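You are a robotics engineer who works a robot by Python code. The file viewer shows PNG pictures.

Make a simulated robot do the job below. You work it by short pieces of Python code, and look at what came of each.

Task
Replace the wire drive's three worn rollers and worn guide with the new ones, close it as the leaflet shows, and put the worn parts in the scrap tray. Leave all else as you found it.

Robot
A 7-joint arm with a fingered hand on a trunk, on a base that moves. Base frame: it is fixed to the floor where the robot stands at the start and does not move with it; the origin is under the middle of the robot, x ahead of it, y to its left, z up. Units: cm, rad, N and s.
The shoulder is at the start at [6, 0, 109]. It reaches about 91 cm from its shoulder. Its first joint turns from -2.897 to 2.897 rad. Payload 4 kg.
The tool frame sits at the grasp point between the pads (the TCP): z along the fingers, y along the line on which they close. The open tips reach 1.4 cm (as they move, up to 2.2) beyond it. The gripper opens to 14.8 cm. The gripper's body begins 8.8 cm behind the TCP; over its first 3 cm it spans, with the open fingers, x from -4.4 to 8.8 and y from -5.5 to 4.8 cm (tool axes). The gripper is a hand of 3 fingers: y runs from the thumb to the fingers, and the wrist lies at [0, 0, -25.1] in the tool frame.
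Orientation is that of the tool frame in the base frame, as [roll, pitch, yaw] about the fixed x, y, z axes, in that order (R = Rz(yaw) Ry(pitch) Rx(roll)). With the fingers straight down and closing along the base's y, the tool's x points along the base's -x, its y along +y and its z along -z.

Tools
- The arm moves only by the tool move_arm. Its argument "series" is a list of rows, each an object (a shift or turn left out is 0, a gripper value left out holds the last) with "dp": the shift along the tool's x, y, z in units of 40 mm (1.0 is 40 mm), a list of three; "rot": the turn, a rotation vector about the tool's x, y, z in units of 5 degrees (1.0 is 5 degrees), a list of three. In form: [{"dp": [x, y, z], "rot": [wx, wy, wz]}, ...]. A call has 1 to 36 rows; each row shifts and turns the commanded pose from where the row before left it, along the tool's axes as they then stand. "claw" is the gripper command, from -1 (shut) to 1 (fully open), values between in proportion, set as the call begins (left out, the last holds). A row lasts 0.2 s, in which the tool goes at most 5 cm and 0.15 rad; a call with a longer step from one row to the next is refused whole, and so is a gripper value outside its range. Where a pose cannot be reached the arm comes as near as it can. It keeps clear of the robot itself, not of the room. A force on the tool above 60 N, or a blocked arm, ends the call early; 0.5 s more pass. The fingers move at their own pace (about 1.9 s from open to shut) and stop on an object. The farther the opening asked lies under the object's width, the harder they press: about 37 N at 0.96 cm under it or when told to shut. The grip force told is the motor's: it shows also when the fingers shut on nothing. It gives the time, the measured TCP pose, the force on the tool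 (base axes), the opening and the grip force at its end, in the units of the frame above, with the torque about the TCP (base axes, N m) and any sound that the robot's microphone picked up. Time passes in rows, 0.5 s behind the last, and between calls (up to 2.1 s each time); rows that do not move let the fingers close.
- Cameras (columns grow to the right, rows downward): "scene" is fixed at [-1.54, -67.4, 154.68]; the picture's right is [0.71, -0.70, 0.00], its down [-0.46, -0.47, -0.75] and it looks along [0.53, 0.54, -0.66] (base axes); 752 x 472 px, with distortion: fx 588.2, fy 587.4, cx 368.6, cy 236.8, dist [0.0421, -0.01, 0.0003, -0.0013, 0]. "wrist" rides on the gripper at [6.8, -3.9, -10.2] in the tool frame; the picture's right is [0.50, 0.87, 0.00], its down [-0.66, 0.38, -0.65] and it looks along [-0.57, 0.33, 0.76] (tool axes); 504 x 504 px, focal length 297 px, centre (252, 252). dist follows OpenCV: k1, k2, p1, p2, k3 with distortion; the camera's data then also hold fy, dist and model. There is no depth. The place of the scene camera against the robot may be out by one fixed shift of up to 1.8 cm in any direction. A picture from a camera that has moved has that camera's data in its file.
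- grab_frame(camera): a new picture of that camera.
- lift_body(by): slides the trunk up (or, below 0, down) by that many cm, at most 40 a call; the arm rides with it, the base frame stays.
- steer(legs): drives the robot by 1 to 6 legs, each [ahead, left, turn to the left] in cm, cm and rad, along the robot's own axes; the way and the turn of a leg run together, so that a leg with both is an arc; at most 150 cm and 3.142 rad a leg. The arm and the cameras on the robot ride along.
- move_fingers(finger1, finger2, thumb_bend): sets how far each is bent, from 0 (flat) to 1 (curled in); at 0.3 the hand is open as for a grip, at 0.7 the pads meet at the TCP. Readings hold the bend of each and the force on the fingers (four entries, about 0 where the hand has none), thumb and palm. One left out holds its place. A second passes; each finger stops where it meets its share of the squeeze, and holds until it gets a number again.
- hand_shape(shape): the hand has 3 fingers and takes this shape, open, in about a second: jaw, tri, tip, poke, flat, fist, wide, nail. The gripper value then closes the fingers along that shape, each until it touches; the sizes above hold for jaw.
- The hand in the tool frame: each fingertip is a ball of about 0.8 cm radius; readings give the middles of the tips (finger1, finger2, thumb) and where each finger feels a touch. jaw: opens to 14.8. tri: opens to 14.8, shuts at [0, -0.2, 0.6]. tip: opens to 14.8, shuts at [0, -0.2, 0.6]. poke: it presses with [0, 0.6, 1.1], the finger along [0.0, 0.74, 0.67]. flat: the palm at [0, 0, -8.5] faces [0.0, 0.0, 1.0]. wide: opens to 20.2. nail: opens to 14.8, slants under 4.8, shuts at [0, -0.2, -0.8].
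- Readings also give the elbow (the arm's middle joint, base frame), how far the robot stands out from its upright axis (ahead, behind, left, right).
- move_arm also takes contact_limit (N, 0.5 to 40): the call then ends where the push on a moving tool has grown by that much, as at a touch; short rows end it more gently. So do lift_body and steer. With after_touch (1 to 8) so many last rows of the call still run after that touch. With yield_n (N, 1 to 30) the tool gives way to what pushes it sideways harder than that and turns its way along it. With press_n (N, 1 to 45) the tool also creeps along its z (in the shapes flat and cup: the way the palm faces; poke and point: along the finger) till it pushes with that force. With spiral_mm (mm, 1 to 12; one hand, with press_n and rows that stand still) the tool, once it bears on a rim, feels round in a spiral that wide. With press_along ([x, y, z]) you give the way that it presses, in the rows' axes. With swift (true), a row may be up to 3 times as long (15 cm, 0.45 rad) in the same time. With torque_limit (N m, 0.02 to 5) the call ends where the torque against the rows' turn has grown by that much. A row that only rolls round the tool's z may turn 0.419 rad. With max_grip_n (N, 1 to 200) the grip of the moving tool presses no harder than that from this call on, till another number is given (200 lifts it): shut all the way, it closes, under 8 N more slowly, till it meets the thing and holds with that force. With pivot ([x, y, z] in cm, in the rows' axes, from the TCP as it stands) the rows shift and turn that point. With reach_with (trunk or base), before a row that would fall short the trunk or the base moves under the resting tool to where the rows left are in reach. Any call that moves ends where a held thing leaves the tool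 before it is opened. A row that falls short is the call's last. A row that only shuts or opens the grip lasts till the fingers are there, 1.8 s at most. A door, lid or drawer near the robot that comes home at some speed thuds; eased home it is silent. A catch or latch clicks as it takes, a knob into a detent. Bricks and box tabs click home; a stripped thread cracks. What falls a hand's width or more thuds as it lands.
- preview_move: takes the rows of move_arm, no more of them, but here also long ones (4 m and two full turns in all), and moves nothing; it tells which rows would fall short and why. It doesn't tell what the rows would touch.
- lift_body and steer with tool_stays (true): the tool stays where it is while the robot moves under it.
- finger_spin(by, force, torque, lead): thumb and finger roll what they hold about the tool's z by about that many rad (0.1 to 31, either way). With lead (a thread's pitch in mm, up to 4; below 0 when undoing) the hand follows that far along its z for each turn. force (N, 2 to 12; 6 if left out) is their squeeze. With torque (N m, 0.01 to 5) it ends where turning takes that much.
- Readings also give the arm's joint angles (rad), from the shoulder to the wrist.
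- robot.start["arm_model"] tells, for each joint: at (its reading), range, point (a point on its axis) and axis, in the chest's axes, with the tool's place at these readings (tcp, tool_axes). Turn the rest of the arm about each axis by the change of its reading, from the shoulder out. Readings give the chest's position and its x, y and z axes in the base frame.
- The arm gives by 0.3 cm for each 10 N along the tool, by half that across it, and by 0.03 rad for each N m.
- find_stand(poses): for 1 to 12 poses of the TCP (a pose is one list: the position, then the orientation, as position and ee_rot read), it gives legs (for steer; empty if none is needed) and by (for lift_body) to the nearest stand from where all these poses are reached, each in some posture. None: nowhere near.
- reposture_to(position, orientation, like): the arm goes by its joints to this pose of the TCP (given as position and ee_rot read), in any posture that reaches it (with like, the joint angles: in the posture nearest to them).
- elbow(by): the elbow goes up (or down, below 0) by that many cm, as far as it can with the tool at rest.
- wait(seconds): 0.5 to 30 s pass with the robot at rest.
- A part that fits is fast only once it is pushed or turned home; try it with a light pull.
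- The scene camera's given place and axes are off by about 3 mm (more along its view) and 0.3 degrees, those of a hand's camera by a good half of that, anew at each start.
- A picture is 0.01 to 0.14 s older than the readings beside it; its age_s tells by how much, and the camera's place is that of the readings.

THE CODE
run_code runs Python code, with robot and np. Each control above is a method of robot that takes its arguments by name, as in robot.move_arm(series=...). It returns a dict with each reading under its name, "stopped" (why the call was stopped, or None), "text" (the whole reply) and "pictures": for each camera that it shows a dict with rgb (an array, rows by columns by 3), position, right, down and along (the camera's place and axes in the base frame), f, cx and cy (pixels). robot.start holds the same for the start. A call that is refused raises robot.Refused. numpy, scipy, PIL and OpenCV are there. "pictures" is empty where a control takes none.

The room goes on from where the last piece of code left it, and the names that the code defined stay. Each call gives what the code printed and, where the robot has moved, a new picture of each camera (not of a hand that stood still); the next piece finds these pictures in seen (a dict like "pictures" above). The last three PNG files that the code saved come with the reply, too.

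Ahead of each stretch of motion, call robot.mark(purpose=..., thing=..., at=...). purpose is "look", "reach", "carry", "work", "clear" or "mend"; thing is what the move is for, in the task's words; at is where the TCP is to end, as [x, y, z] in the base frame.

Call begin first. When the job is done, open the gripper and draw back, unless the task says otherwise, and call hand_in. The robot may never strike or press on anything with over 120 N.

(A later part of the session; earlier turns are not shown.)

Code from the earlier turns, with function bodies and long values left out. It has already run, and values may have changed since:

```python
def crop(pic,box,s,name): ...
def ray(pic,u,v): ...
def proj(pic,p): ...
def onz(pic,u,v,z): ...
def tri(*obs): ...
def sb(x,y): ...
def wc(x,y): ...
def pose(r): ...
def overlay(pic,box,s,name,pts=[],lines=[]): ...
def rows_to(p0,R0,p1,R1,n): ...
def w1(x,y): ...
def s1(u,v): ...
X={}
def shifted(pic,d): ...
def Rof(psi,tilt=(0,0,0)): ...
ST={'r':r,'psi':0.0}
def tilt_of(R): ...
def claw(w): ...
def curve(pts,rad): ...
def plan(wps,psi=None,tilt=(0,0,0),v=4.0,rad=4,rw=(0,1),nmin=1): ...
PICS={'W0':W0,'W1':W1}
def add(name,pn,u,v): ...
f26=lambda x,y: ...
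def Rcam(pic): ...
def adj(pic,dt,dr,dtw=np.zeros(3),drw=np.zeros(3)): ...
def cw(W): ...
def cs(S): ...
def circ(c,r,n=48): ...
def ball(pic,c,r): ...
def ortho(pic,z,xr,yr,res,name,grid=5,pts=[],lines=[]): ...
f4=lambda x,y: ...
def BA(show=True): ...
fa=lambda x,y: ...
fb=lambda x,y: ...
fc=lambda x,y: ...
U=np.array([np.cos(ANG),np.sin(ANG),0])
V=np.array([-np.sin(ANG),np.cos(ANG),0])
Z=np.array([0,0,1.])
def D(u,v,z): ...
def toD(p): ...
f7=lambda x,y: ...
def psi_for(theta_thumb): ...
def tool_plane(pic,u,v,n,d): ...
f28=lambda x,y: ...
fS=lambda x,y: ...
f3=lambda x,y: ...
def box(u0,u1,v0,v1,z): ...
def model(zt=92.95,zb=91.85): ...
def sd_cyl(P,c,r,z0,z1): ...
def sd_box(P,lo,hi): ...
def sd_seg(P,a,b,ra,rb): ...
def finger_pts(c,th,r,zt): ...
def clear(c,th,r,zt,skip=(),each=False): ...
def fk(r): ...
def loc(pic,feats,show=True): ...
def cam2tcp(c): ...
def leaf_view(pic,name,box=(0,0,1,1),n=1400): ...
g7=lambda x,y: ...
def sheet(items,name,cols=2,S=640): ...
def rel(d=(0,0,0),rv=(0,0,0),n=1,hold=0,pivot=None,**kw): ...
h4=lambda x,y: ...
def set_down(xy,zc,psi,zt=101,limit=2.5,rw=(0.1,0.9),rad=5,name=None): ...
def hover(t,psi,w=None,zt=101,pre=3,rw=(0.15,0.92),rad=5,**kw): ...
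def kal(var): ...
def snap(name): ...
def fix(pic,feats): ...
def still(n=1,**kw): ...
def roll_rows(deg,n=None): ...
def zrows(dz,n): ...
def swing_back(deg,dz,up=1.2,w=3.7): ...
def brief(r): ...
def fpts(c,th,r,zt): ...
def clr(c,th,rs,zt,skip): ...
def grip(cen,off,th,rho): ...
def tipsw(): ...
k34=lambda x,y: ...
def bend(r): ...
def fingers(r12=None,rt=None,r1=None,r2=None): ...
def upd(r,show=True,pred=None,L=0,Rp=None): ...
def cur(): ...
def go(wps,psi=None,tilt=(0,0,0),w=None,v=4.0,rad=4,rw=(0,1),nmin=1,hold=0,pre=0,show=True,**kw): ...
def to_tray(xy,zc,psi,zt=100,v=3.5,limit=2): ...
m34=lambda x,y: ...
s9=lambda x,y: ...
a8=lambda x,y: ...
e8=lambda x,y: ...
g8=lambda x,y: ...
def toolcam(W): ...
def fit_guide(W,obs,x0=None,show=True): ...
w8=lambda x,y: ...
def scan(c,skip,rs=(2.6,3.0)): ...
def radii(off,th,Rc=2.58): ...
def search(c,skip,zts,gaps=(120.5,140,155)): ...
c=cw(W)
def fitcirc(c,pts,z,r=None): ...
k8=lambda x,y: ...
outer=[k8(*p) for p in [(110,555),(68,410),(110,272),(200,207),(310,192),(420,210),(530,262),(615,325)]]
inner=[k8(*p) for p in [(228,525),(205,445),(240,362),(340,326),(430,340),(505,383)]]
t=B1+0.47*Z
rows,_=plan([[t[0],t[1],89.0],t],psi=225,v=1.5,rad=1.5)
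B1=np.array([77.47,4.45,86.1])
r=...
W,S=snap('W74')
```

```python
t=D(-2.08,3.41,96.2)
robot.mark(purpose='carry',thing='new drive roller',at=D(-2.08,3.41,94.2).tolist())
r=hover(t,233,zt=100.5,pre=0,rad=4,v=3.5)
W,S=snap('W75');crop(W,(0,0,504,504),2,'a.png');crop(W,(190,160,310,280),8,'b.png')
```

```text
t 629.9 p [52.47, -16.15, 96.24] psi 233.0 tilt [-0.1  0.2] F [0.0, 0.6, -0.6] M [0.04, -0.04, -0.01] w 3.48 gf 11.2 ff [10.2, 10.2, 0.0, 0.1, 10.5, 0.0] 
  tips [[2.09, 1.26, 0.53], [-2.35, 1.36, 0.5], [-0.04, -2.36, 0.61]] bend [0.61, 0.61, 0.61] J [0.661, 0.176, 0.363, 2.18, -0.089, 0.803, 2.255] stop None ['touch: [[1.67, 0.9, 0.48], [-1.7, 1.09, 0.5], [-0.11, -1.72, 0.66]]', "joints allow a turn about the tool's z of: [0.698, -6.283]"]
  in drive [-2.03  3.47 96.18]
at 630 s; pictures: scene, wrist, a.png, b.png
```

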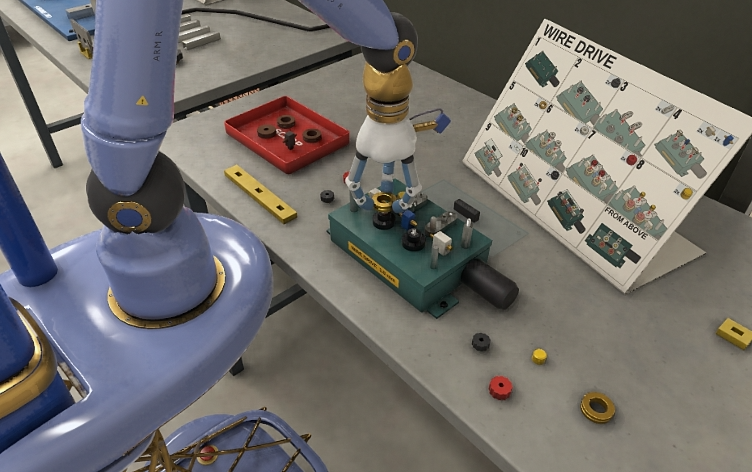

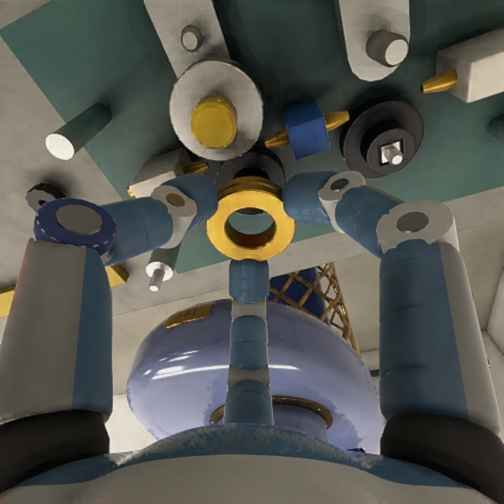

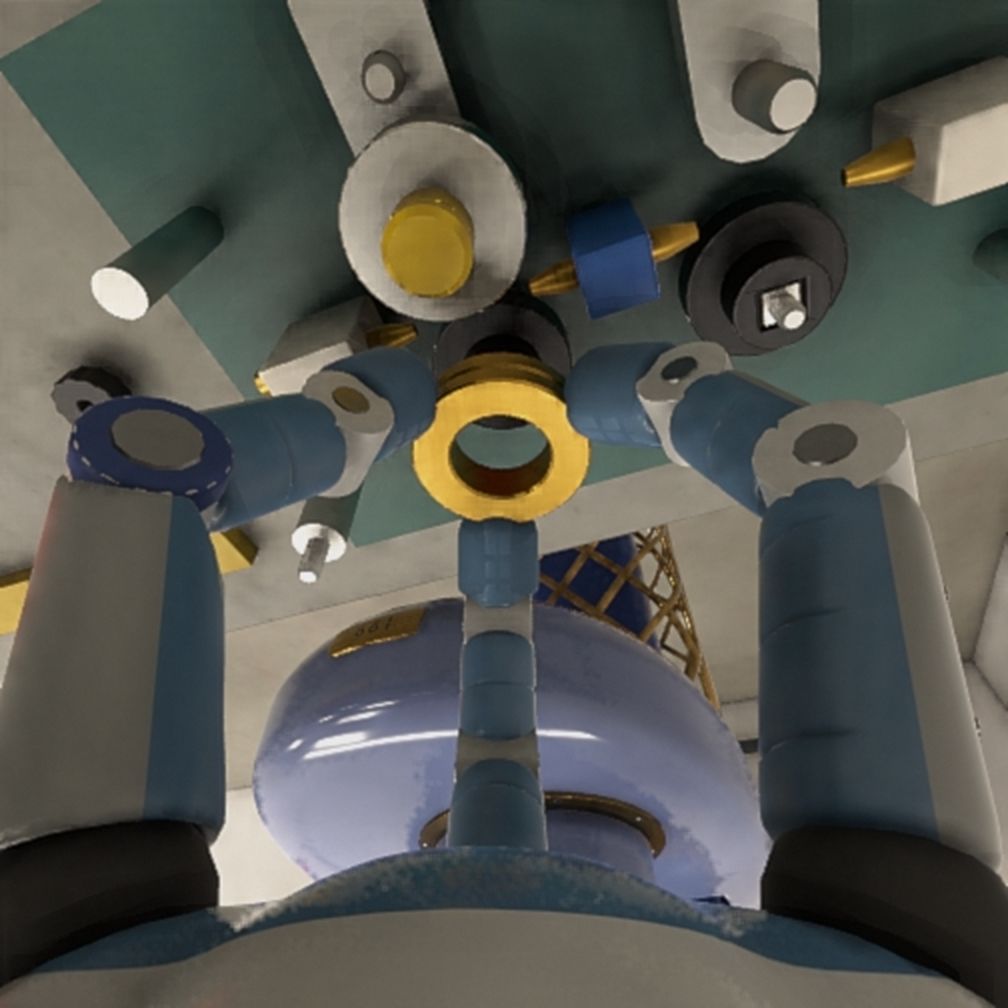

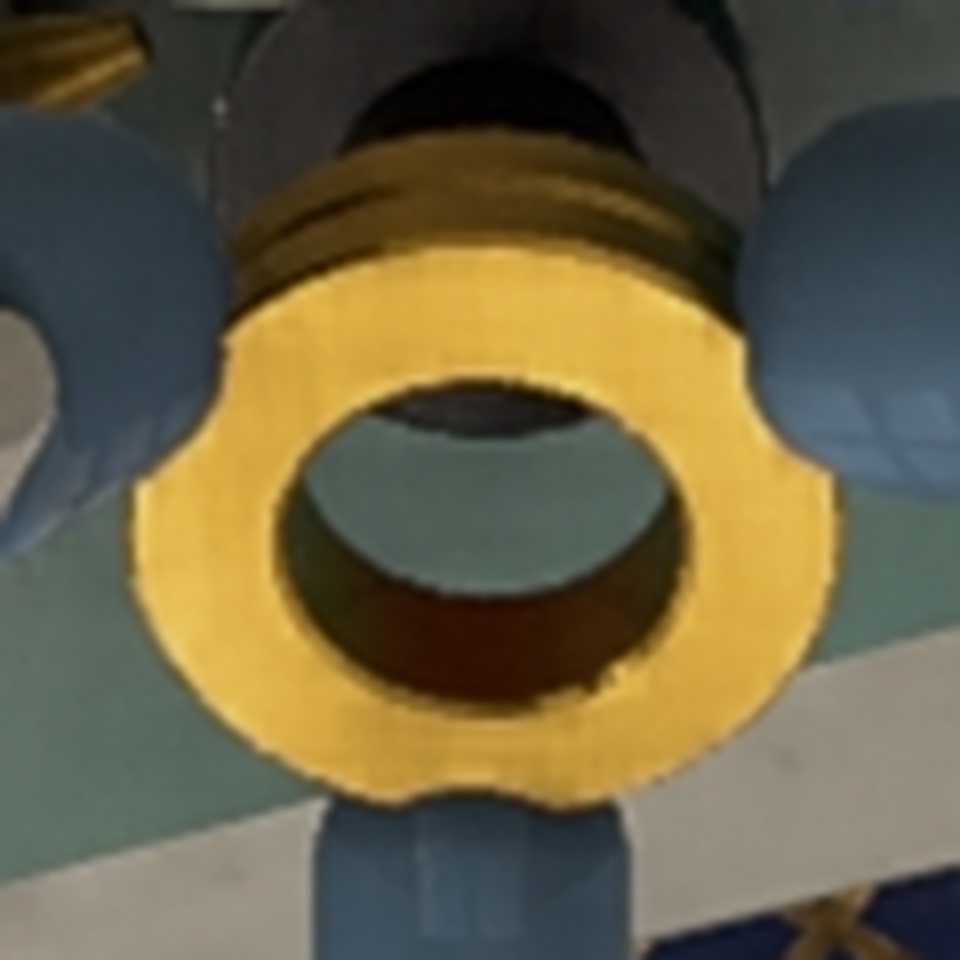

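```python
W=PICS['W75'];x2=lambda x,y:(x/2-0.5,y/2-0.5);j8=lambda x,y:(190+x/8-0.5,160+y/8-0.5)
c=fix(W,[(X['axR'],x2(791,104)),(X['sR'],x2(792,318)),(X['postFL'],x2(120,293)),(X['studL'],x2(308,575)),(X['yelL'],x2(427,250))])
p,R=cam2tcp(c)
def fc(pts,z,r=None,cv=j8):
    m,rr,res=fitcirc(c,[cv(*k) for k in pts],z,r);return toD(m).round(2),rr,res
bore_top=[(274,545),(310,445),(380,398),(480,378),(590,402),(670,460),(694,550),(650,660),(570,706),(480,718),(390,698),(310,640)]
outer=[(130,540),(170,660),(260,755),(700,765),(800,670),(842,540),(480,245),(320,278),(650,280)]
bore_low=[(303,480),(340,540),(400,580),(480,598),(570,582),(630,545),(667,487)]
for dz in (0.4,0.5):
    print(dz,'bore top',fc(bore_top,p[2]-dz),'\n outer',fc(outer,p[2]-dz),'\n low',fc(bore_low,p[2]-dz-1.22,1.12))
print('flange',fc([(210,165),(235,65),(762,170),(735,75),(375,412),(480,437),(585,417)],91.85))
print('boss base',fc([(342,148),(400,85),(490,55),(580,80),(640,150)],91.85,1.07))
```

```text
loc [-0.2  -0.05 -0.13] [ 0.04  0.11 -0.07] res [-2.3 -0.1  0.7  0.3 -0.3 -1.1  0.3  0.2  1.1  0.6]
tcp in drive [-2.04  3.52 96.22] was [-1.96  3.51 96.25] aim [-2.05  3.5  96.22]
0.4 bore top (array([-2.18,  3.47, 95.82]), 1.17, array([-0.  ,  0.02,  0.01, -0.01, -0.01,  0.01, -0.02,  0.02,  0.01,
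       -0.  , -0.01, -0.01])) 
 outer (array([-2.2 ,  3.47, 95.82]), 1.96, array([ 0.  , -0.01,  0.01,  0.01, -0.  , -0.01,  0.01,  0.01, -0.01])) 
 low (array([-2.28,  3.51, 94.6 ]), 2.0, array([ 0.01,  0.  , -0.  , -0.  , -0.  ,  0.01,  0.  ]))
0.5 bore top (array([-2.25,  3.49, 95.72]), 1.18, array([-0.  ,  0.02,  0.01, -0.01, -0.01,  0.01, -0.02,  0.02,  0.01,
       -0.  , -0.01, -0.01])) 
 outer (array([-2.27,  3.5 , 95.72]), 1.98, array([ 0.  , -0.01,  0.01,  0.01, -0.  , -0.01,  0.01,  0.01, -0.01])) 
 low (array([-2.36,  3.54, 94.5 ]), 2.0, array([ 0.01,  0.  , -0.01, -0.  , -0.  ,  0.01,  0.01]))
flange (array([-2.14,  3.48, 91.85]), 1.88, array([-0.02,  0.02, -0.  , -0.  , -0.01,  0.02, -0.01]))
boss base (array([-2.17,  3.44, 91.85]), 2.0, array([ 0.01, -0.02,  0.01,  0.  ,  0.  ]))
at 630 s; pictures: none, as the robot has not moved
```

```python
p,R=cur();t=p+0.10*U-0.04*V;t[2]=95.0
r=go([t],psi=233,v=0.5,contact_limit=2.5)
W,S=snap('W76');crop(W,(0,0,504,504),2,'a.png');crop(W,(190,160,310,280),8,'b.png')
```

```text
t 631.1 p [52.47, -16.23, 95.06] psi 233.0 tilt [-0.1  0.2] F [0.4, 0.2, -1.5] M [-0.02, -0.02, -0.01] w 3.48 gf 11.5 ff [10.1, 10.1, 0.0, 0.0, 10.5, 0.0] 
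  tips [[2.09, 1.26, 0.53], [-2.35, 1.36, 0.5], [-0.04, -2.36, 0.61]] bend [0.61, 0.61, 0.61] J [0.653, 0.202, 0.356, 2.192, -0.103, 0.766, 2.269] stop None ['touch: [[1.78, 0.94, 0.52], [-1.82, 1.08, 0.5], [-0.13, -1.75, 0.61]]', "joints allow a turn about the tool's z of: [0.698, -6.283]"]
  in drive [-2.   3.4 95. ]
at 631 s; pictures: scene, wrist, a.png, b.png
```

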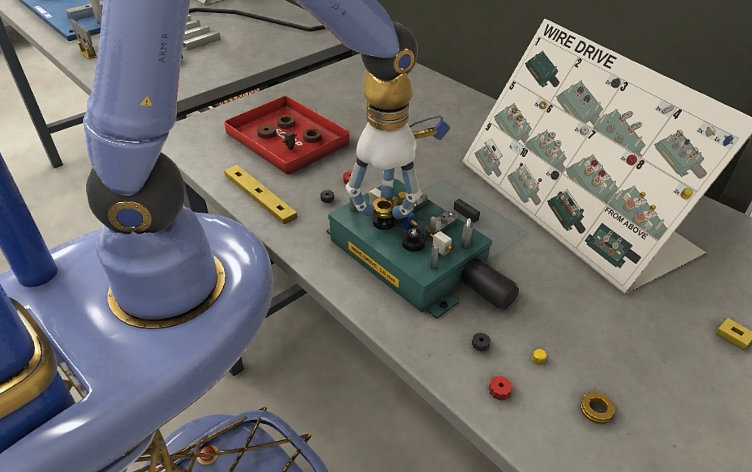

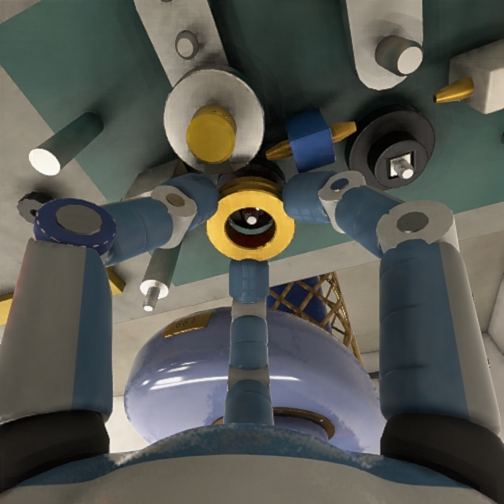

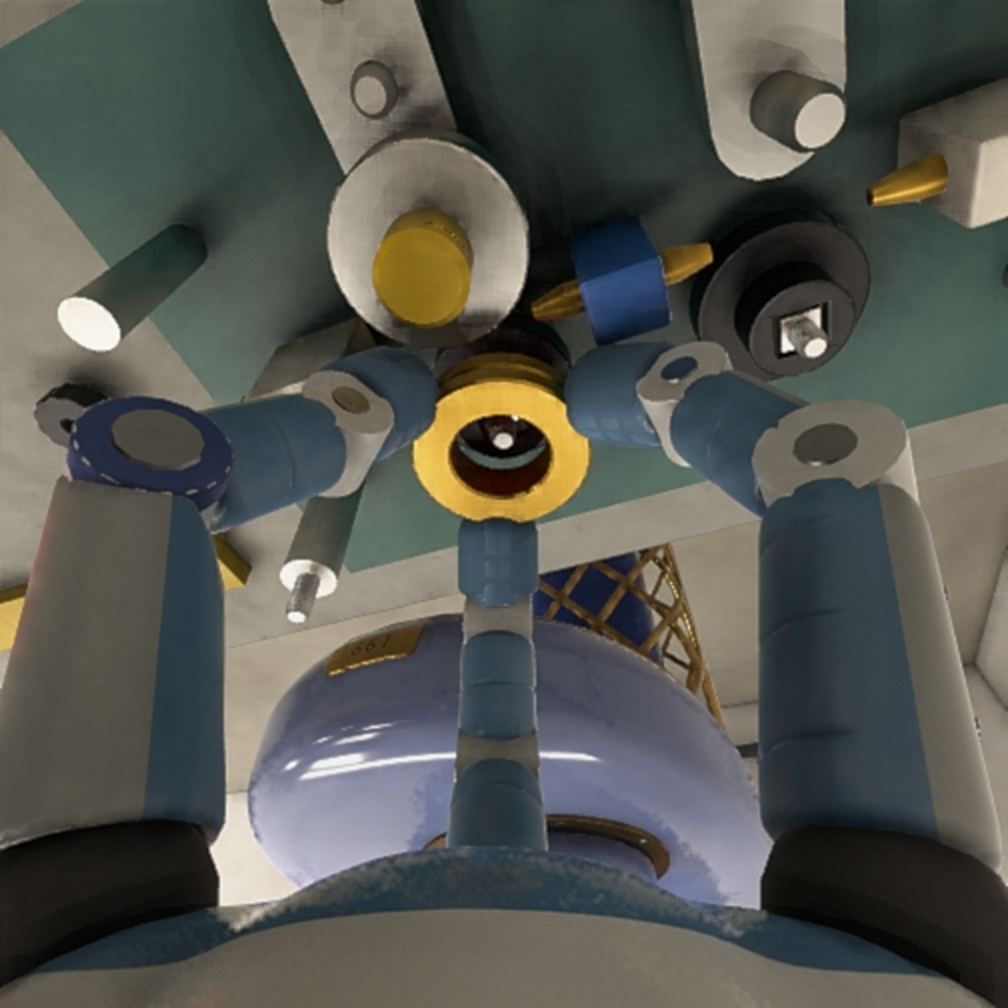

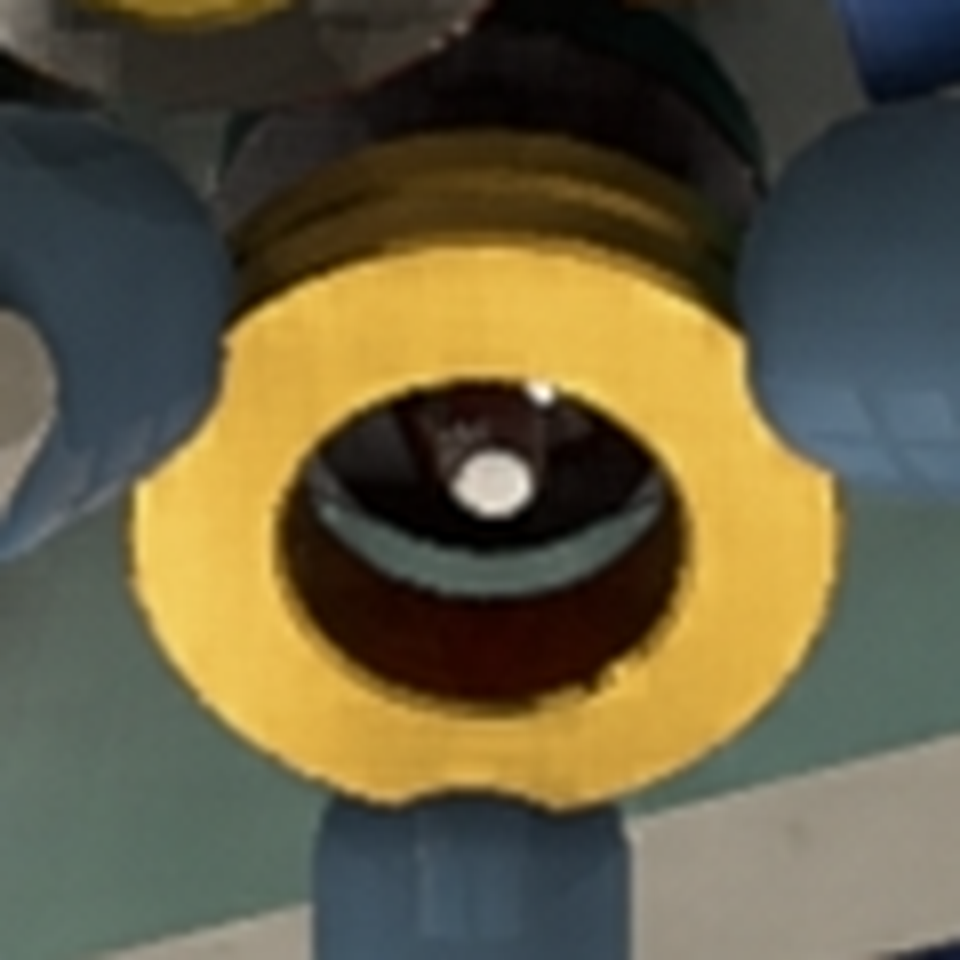

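```python
W=PICS['W76']
c=fix(W,[(X['axR'],x2(820,121)),(X['sR'],x2(814,346)),(X['postFL'],x2(89,324)),(X['studL'],x2(296,617)),(X['yelL'],x2(421,278))])
p,R=cam2tcp(c)
print('stud',toD(onz(c,*j8(492,484),93.94)).round(2))
print('boss',fc([(330,480),(385,525),(440,546),(490,552),(560,540),(610,515),(648,480)],93.05,1.07))
for dz in (0.4,0.5): print(dz,fc(outer,p[2]-dz)[:2],fc(bore_low,p[2]-dz-1.22,1.12)[0])
```

```text
loc [ 0.05  0.01 -0.16] [ 0.    0.08 -0.13] res [-3.  -0.2  0.9  0.9 -0.8 -0.9  0.6 -0.2  1.3  0.4]
tcp in drive [-1.97  3.51 94.97] was [-2.01  3.44 95.05] aim [-1.96  3.48 94.99]
stud [-2.07  3.41 93.94]
boss (array([-2.15,  3.46, 93.05]), 2.0, array([ 0.03,  0.  , -0.01, -0.01, -0.01,  0.01,  0.03]))
0.4 (array([-2.13,  3.46, 94.57]), 1.97) [-2.21  3.5  93.35]
0.5 (array([-2.2 ,  3.49, 94.47]), 1.98) [-2.29  3.53 93.25]
at 631 s; pictures: none, as the robot has not moved
```

```python
p,R=cur();t=p+0.07*U-0.05*V;t2=t.copy();t[2]=94.85;t2[2]=94.1
r=go([t,t2],psi=233,v=0.2,rad=0.05,contact_limit=3)
W,S=snap('W77');crop(W,(0,0,504,504),2,'a.png');crop(W,(190,160,310,280),8,'b.png')
```

```text
t 632.7 p [52.49, -16.28, 94.34] psi 233.0 tilt [-0.1  0.2] F [-0.8, 0.2, 0.4] M [0.01, 0.02, -0.02] w 3.45 gf 12.5 ff [9.7, 10.8, 0.0, 0.0, 11.7, 0.1] 
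  tips [[2.11, 1.29, 0.6], [-2.35, 1.36, 0.5], [-0.01, -2.28, 0.55]] bend [0.61, 0.61, 0.61] J [0.648, 0.22, 0.351, 2.197, -0.113, 0.744, 2.274] stop None ['touch: [[1.73, 0.85, 0.62], [-1.83, 1.03, 0.51], [-0.02, -1.91, 0.61]]', "joints allow a turn about the tool's z of: [0.698, -6.283]"]
  in drive [-1.96  3.35 94.28]
at 633 s; pictures: scene, wrist, a.png, b.png
```

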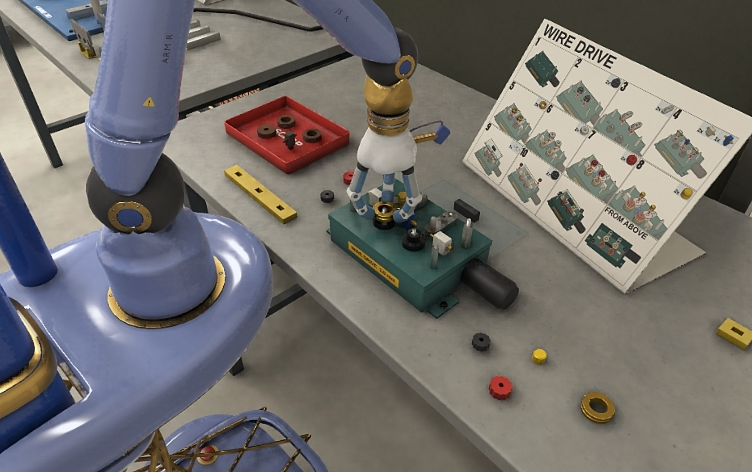

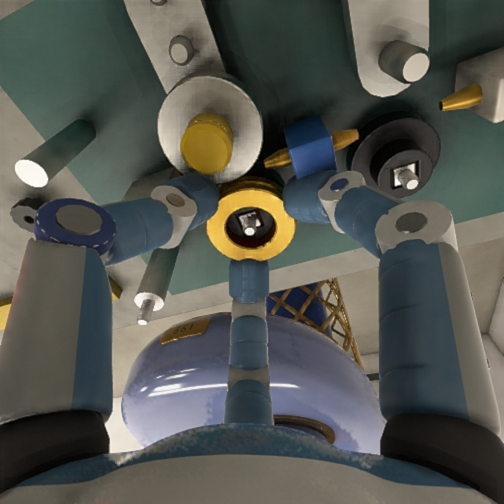

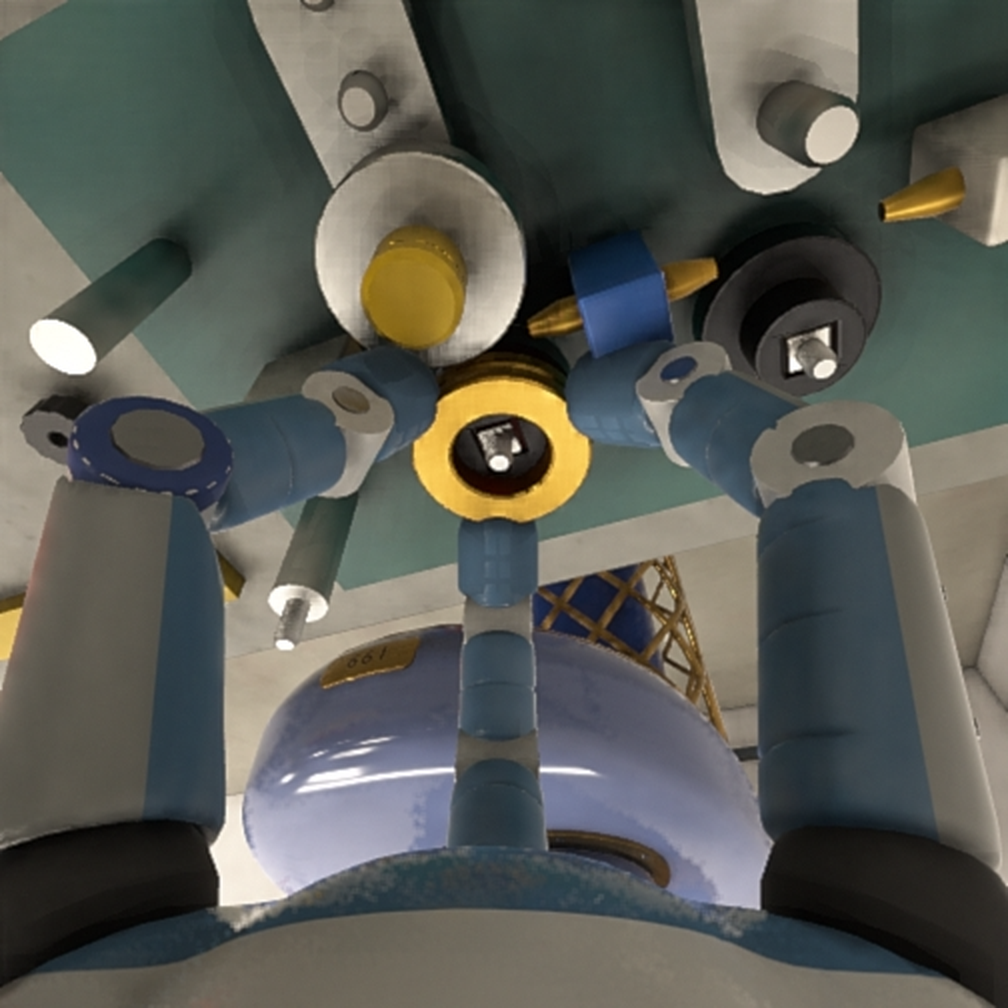

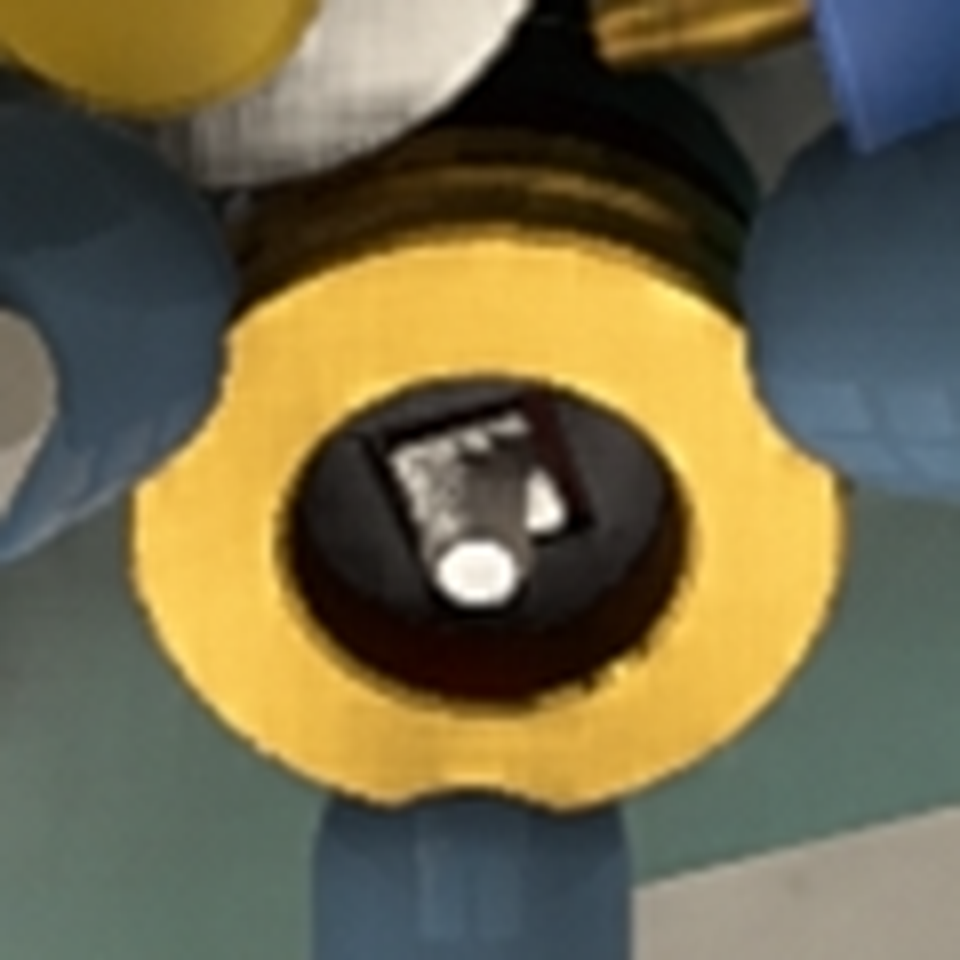

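```python
p,R=cur();r=go([p-0.35*Z],psi=233,v=0.2,contact_limit=2)
r=still(3,claw=claw(4.25))
W,S=snap('W78');crop(W,(0,0,504,504),2,'a.png');crop(W,(190,160,310,280),8,'b.png');print(r['text'][-700:])
```

```text
t 633.6 p [52.49, -16.27, 94.3] psi 233.0 tilt [-0.   0.1] F [0.5, 0.2, 0.4] M [0.0, -0.02, -0.03] w 3.49 gf 12.0 ff [10.2, 10.7, 0.0, 0.1, 13.3, 0.1] 
  tips [[2.11, 1.17, 0.61], [-2.24, 1.28, 0.41], [0.0, -2.35, 0.43]] bend [0.61, 0.61, 0.61] J [0.648, 0.22, 0.351, 2.199, -0.112, 0.74, 2.274] stop stopped in row 2: the force on the tool changed by as much as was asked; the commanded pose now lies on the row's line, as far along as the tool got ['touch: [[1.71, 0.93, 0.62], [-1.79, 1.04, 0.5], [-0.03, -2.0, 0.61]]', "joints allow a turn about the tool's z of: [0.873, -6.283]", "stopped in row 2: the force on the tool changed by as much as was asked; the commanded pose now lies on the row's line, as far along as the tool got"]
  in drive [-1.96  3.36 94.24]
t 635.0 p [52.48, -16.3, 94.35] psi 233.0 tilt [-0.   0.1] F [-0.9, -1.1, 2.3] M [0.05, -0.04, -0.03] w 4.08 gf 0.0 ff [0.0, 0.0, 0.0, 0.0, 2.9, 0.0] 
  tips [[2.5, 1.34, 0.6], [-2.36, 1.33, 0.54], [0.01, -2.58, 0.5]] bend [0.59, 0.6, 0.59] J [0.648, 0.22, 0.351, 2.199, -0.112, 0.742, 2.272] stop None ['mean force: [-0.65, -0.29, 1.23]', 'touch: [-, -, [-0.47, -2.76, 1.31]]', "joints allow a turn about the tool's z of: [0.873, -6.283]"]
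 [-0.9, -1.1, 2.3]
mean force: [-0.65, -0.29, 1.23]
moment: [0.05, -0.04, -0.03]
gripper_width: 4.08
finger_force: 0.0
shape: tip
bend: [0.59, 0.6, 0.59]
finger forces: [0.0, 0.0, 0.0, 0.0, 2.9, 0.0]
fingertips: [[2.5, 1.34, 0.6], [-2.36, 1.33, 0.54], [0.01, -2.58, 0.5]]
touch: [-, -, [-0.47, -2.76, 1.31]]
joint angles: [0.648, 0.22, 0.351, 2.199, -0.112, 0.742, 2.272]
elbow: [28.76, -10.5, 140.56]
joints allow a turn about the tool's z of: [0.873, -6.283]
trunk travel left (down, up): [-52.2, 6.8]
robot x, y, heading: [13.22, -5.03, -0.003]
stands out: [49.2, 32.2, 31.1, 31.1]
chest position: [13.63, -5.03, 108.6]
chest axes: [[1.0, -0.0001, 0.0001], [0.0001, 1.0, 0.0], [-0.0001, 0.0, 1.0]]
at 635 s; pictures: scene, wrist, a.png, b.png
```

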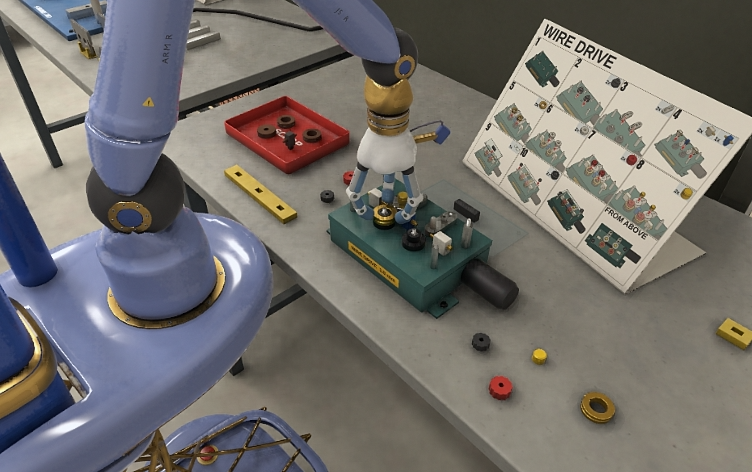

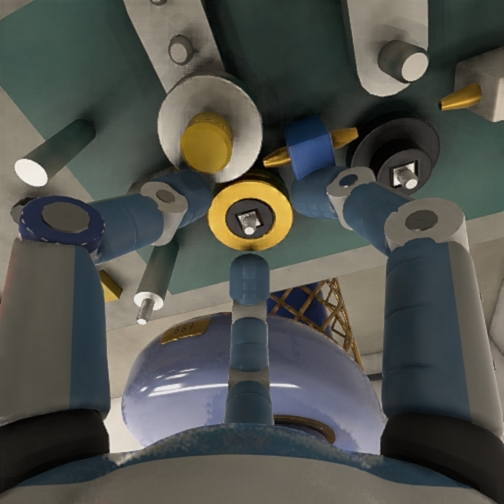

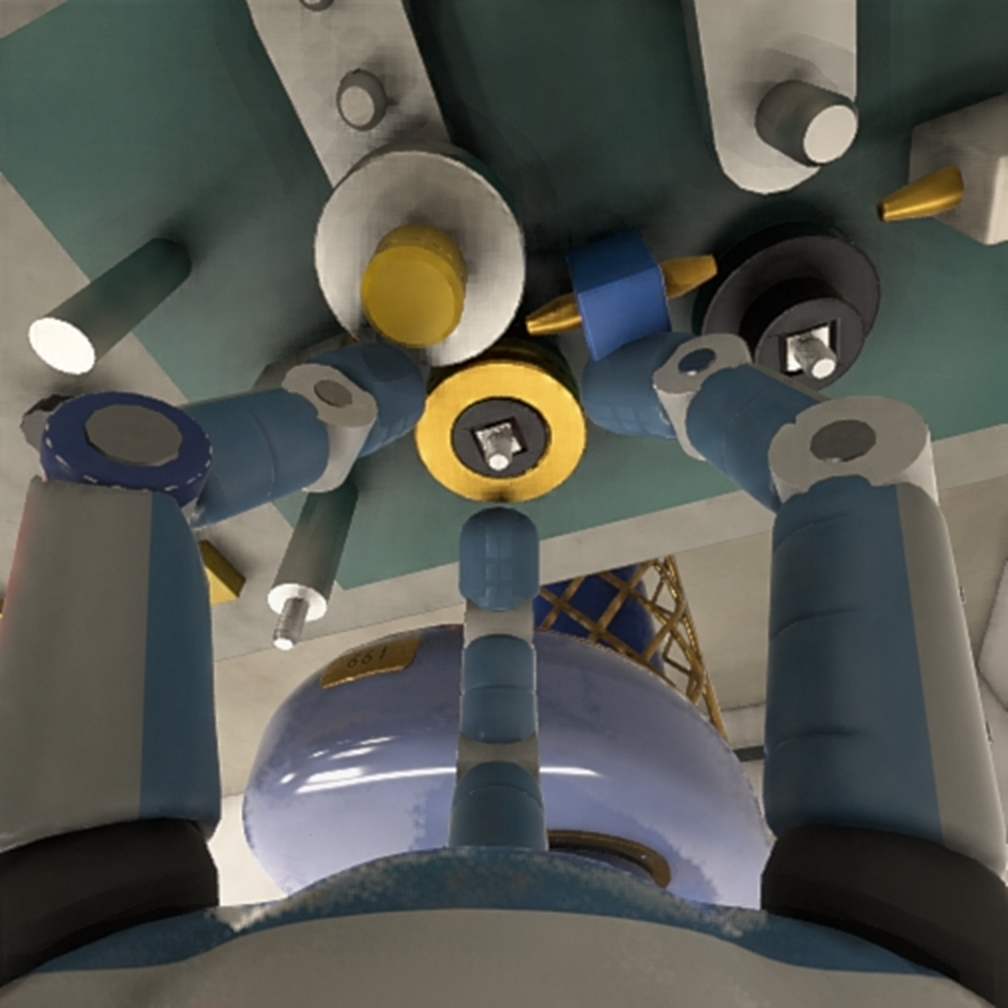

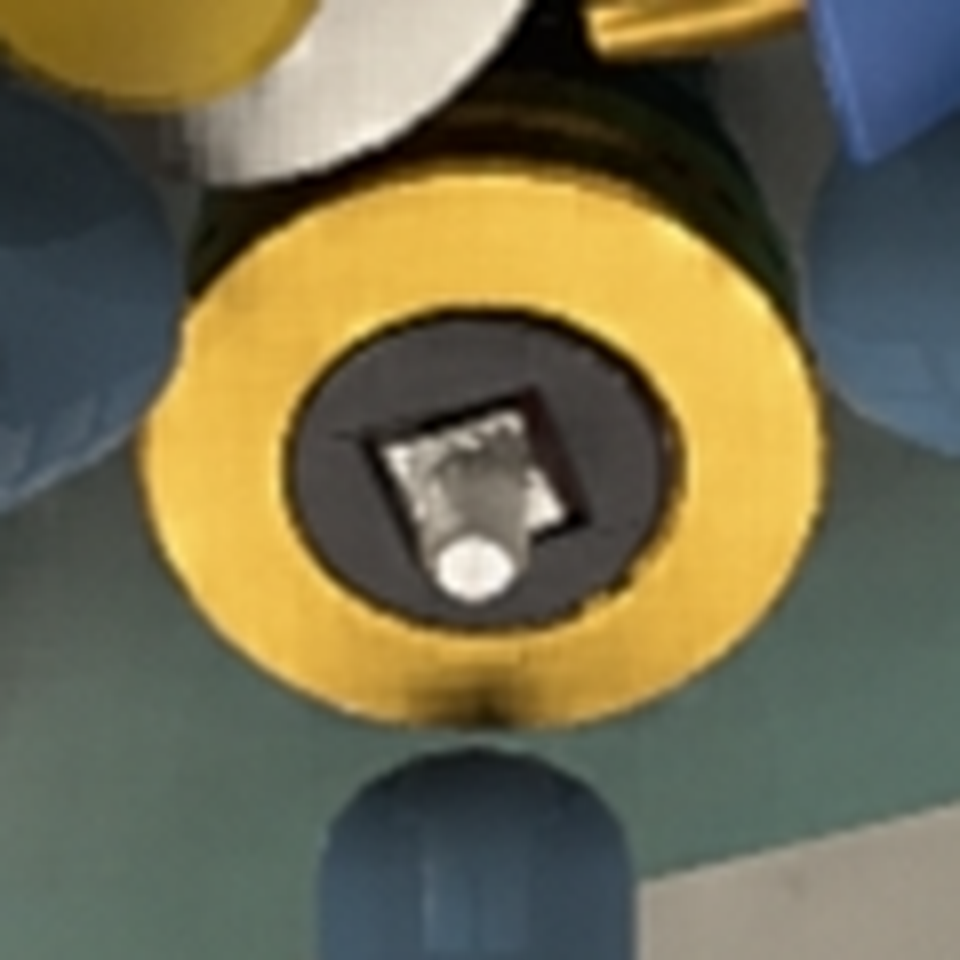

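```python
B2=np.array([50.08,-57.17,86.1]);t=B2+2.6*Z
robot.mark(purpose='reach',thing='new drive roller',at=(B2+0.47*Z).tolist())
r=hover(t,251,zt=101,pre=0,rad=4,v=4)
W,S=snap('W79');overlay(cw(W),(130,120,380,320),4,'b.png',lines=[circ(B2,1.97),circ(B2,1.14)]);print(cam2tcp(cw(W))[0]);crop(S,(360,170,500,280),7,'c.png')
```

```text
t 639.1 p [50.13, -57.31, 88.75] psi 250.8 tilt [-0.1  0. ] F [0.1, -0.2, 0.2] M [0.03, 0.0, 0.0] w 4.16 gf 0.1 ff [0.0, 0.0, 0.0, 0.0, 0.1, 0.0] 
  tips [[2.5, 1.34, 0.6], [-2.43, 1.5, 0.62], [0.04, -2.89, 0.64]] bend [0.59, 0.59, 0.59] J [1.077, 0.969, 0.07, 1.061, -0.066, 1.114, 1.798] stop None ["joints allow a turn about the tool's z of: [1.396, -5.236]"]
  in drive [ -2.18 -37.72  88.67]
[ 50.07610677 -57.14231181  88.88246677]
at 639 s; pictures: scene, wrist, b.png, c.png
```

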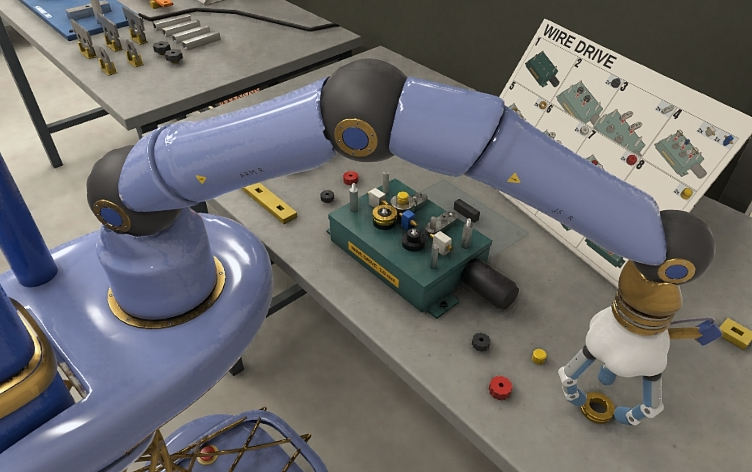

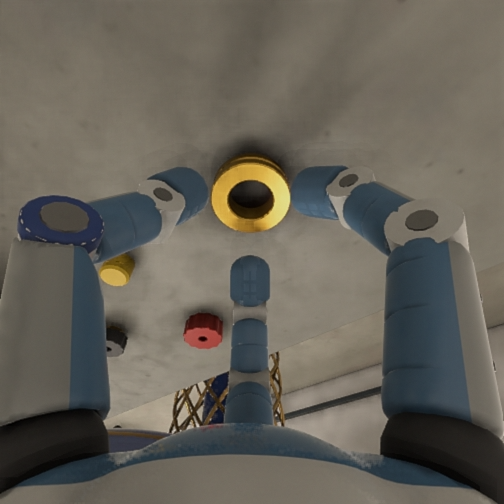

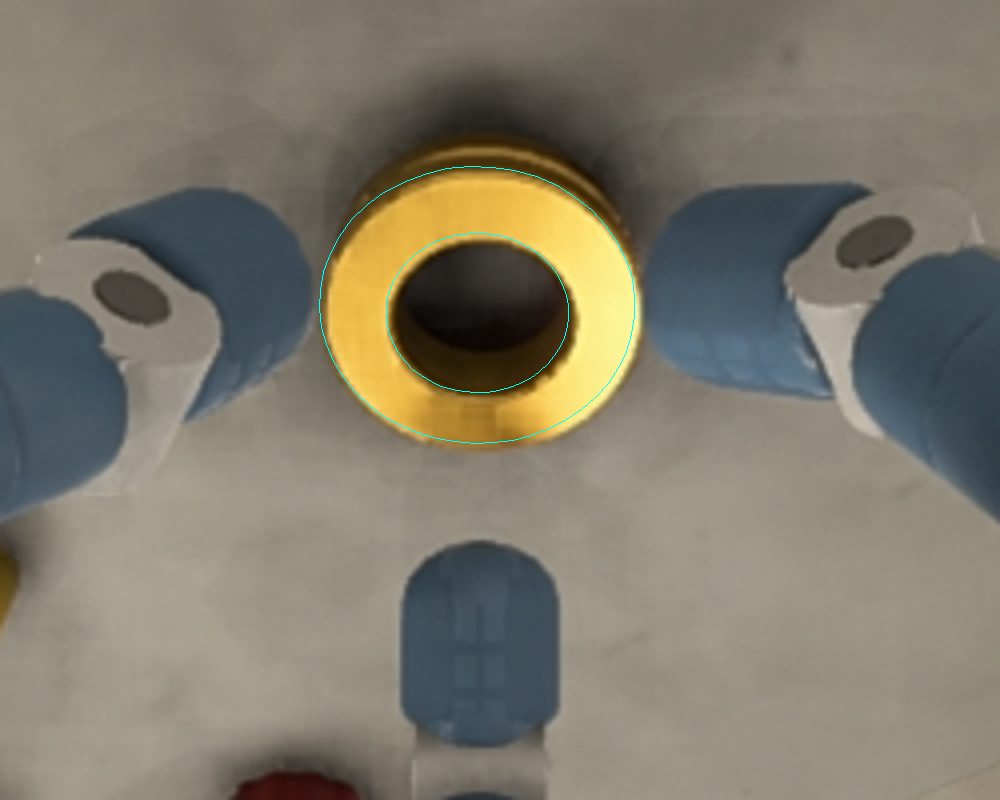

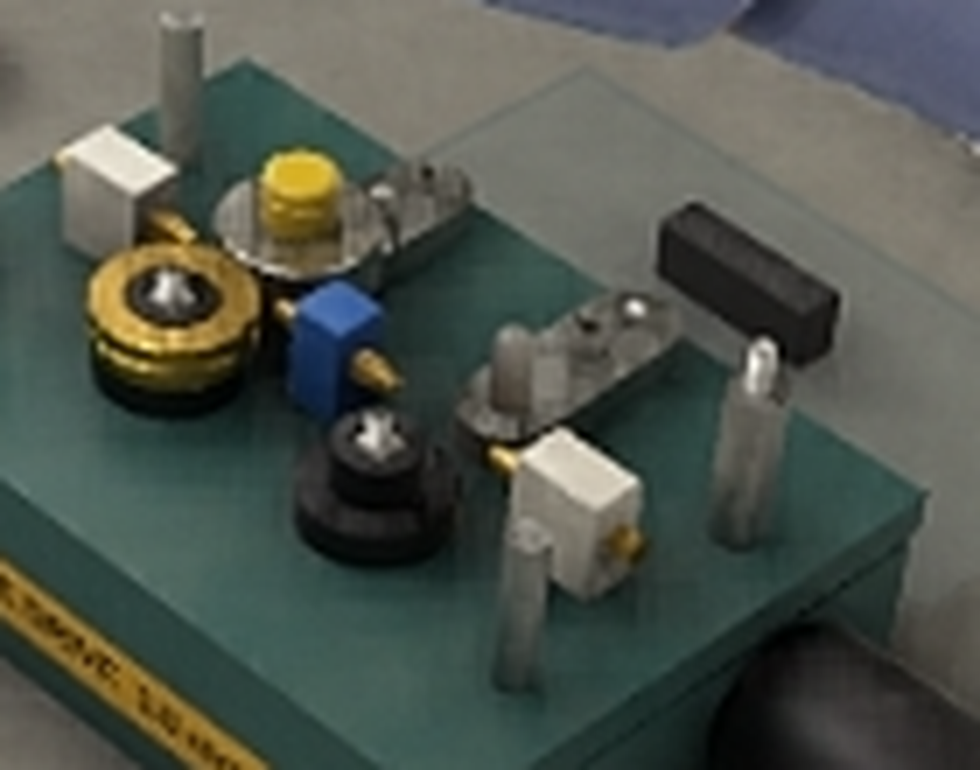

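```python
B2=np.array([50.02,-57.22,86.1])
r=go([B2+0.47*Z],psi=251,w=5.2,v=0.6,contact_limit=3)
if not r['stopped']:
    r=still(4,claw=claw(2.8),max_grip_n=12)
    W,S=snap('W80');crop(W,(190,160,310,280),8,'c.png');print(cam2tcp(cw(W))[0])
    if min(r['finger forces'][0],r['finger forces'][1],r['finger forces'][4])>4 and 3.2<r['gripper_width']<3.9:
        robot.mark(purpose='carry',thing='new drive roller',at=D(-2.08,-3.41,94.0).tolist())
        r=hover(D(-2.0,-3.41,96.0),251,zt=101,pre=0,rad=4,v=3.5)
        W,S=snap('W81');crop(W,(0,0,504,504),2,'a.png');crop(W,(190,160,310,280),8,'b.png')
```

```text
t 640.5 p [49.98, -57.25, 86.46] psi 251.2 tilt [-0.1  0.1] F [0.4, 0.4, -0.2] M [-0.01, 0.01, 0.01] w 5.13 gf 0.2 ff [0.3, 0.0, 0.0, 0.0, 0.0, 0.1] 
  tips [[2.89, 1.75, 0.59], [-2.98, 1.78, 0.62], [0.0, -3.42, 0.6]] bend [0.56, 0.56, 0.56] J [1.075, 0.997, 0.063, 1.077, -0.061, 1.068, 1.803] stop None ["joints allow a turn about the tool's z of: [1.571, -5.236]"]
  in drive [ -2.3  -37.69  86.42]
t 641.9 p [50.0, -57.27, 86.43] psi 251.2 tilt [-0.1  0.1] F [-0.8, -0.3, -0.7] M [0.02, 0.0, -0.01] w 3.67 gf 8.2 ff [7.0, 6.0, 0.0, 0.0, 6.8, 0.0] 
  tips [[2.2, 1.29, 0.61], [-2.23, 1.27, 0.47], [-0.02, -2.44, 0.54]] bend [0.61, 0.61, 0.61] J [1.075, 0.997, 0.063, 1.075, -0.061, 1.068, 1.803] stop None ['mean force: [0.09, -0.16, 0.07]', 'touch: [[1.74, 1.03, 0.55], [-1.74, 1.02, 0.48], [0.0, -1.78, 0.59]]', "joints allow a turn about the tool's z of: [1.571, -5.236]"]
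[ 50.06205697 -57.288438    86.49309426]
t 645.8 p [52.03, -22.95, 96.16] psi 251.2 tilt [-0.1  0.1] F [-0.7, 0.0, -1.1] M [0.0, -0.01, 0.01] w 3.63 gf 12.2 ff [11.1, 9.0, 0.0, 0.1, 10.8, 0.1] 
  tips [[2.15, 1.09, 0.49], [-2.13, 1.24, 0.45], [-0.02, -2.44, 0.54]] bend [0.61, 0.62, 0.6] J [0.648, 0.225, 0.162, 2.103, -0.054, 0.815, 2.361] stop None ['touch: [[1.85, 0.93, 0.49], [-1.72, 0.95, 0.53], [-0.02, -1.89, 0.48]]', "joints allow a turn about the tool's z of: [0.698, -6.283]"]
  in drive [-2.08 -3.34 96.12]
at 646 s; pictures: scene, wrist, c.png, a.png, b.png
```

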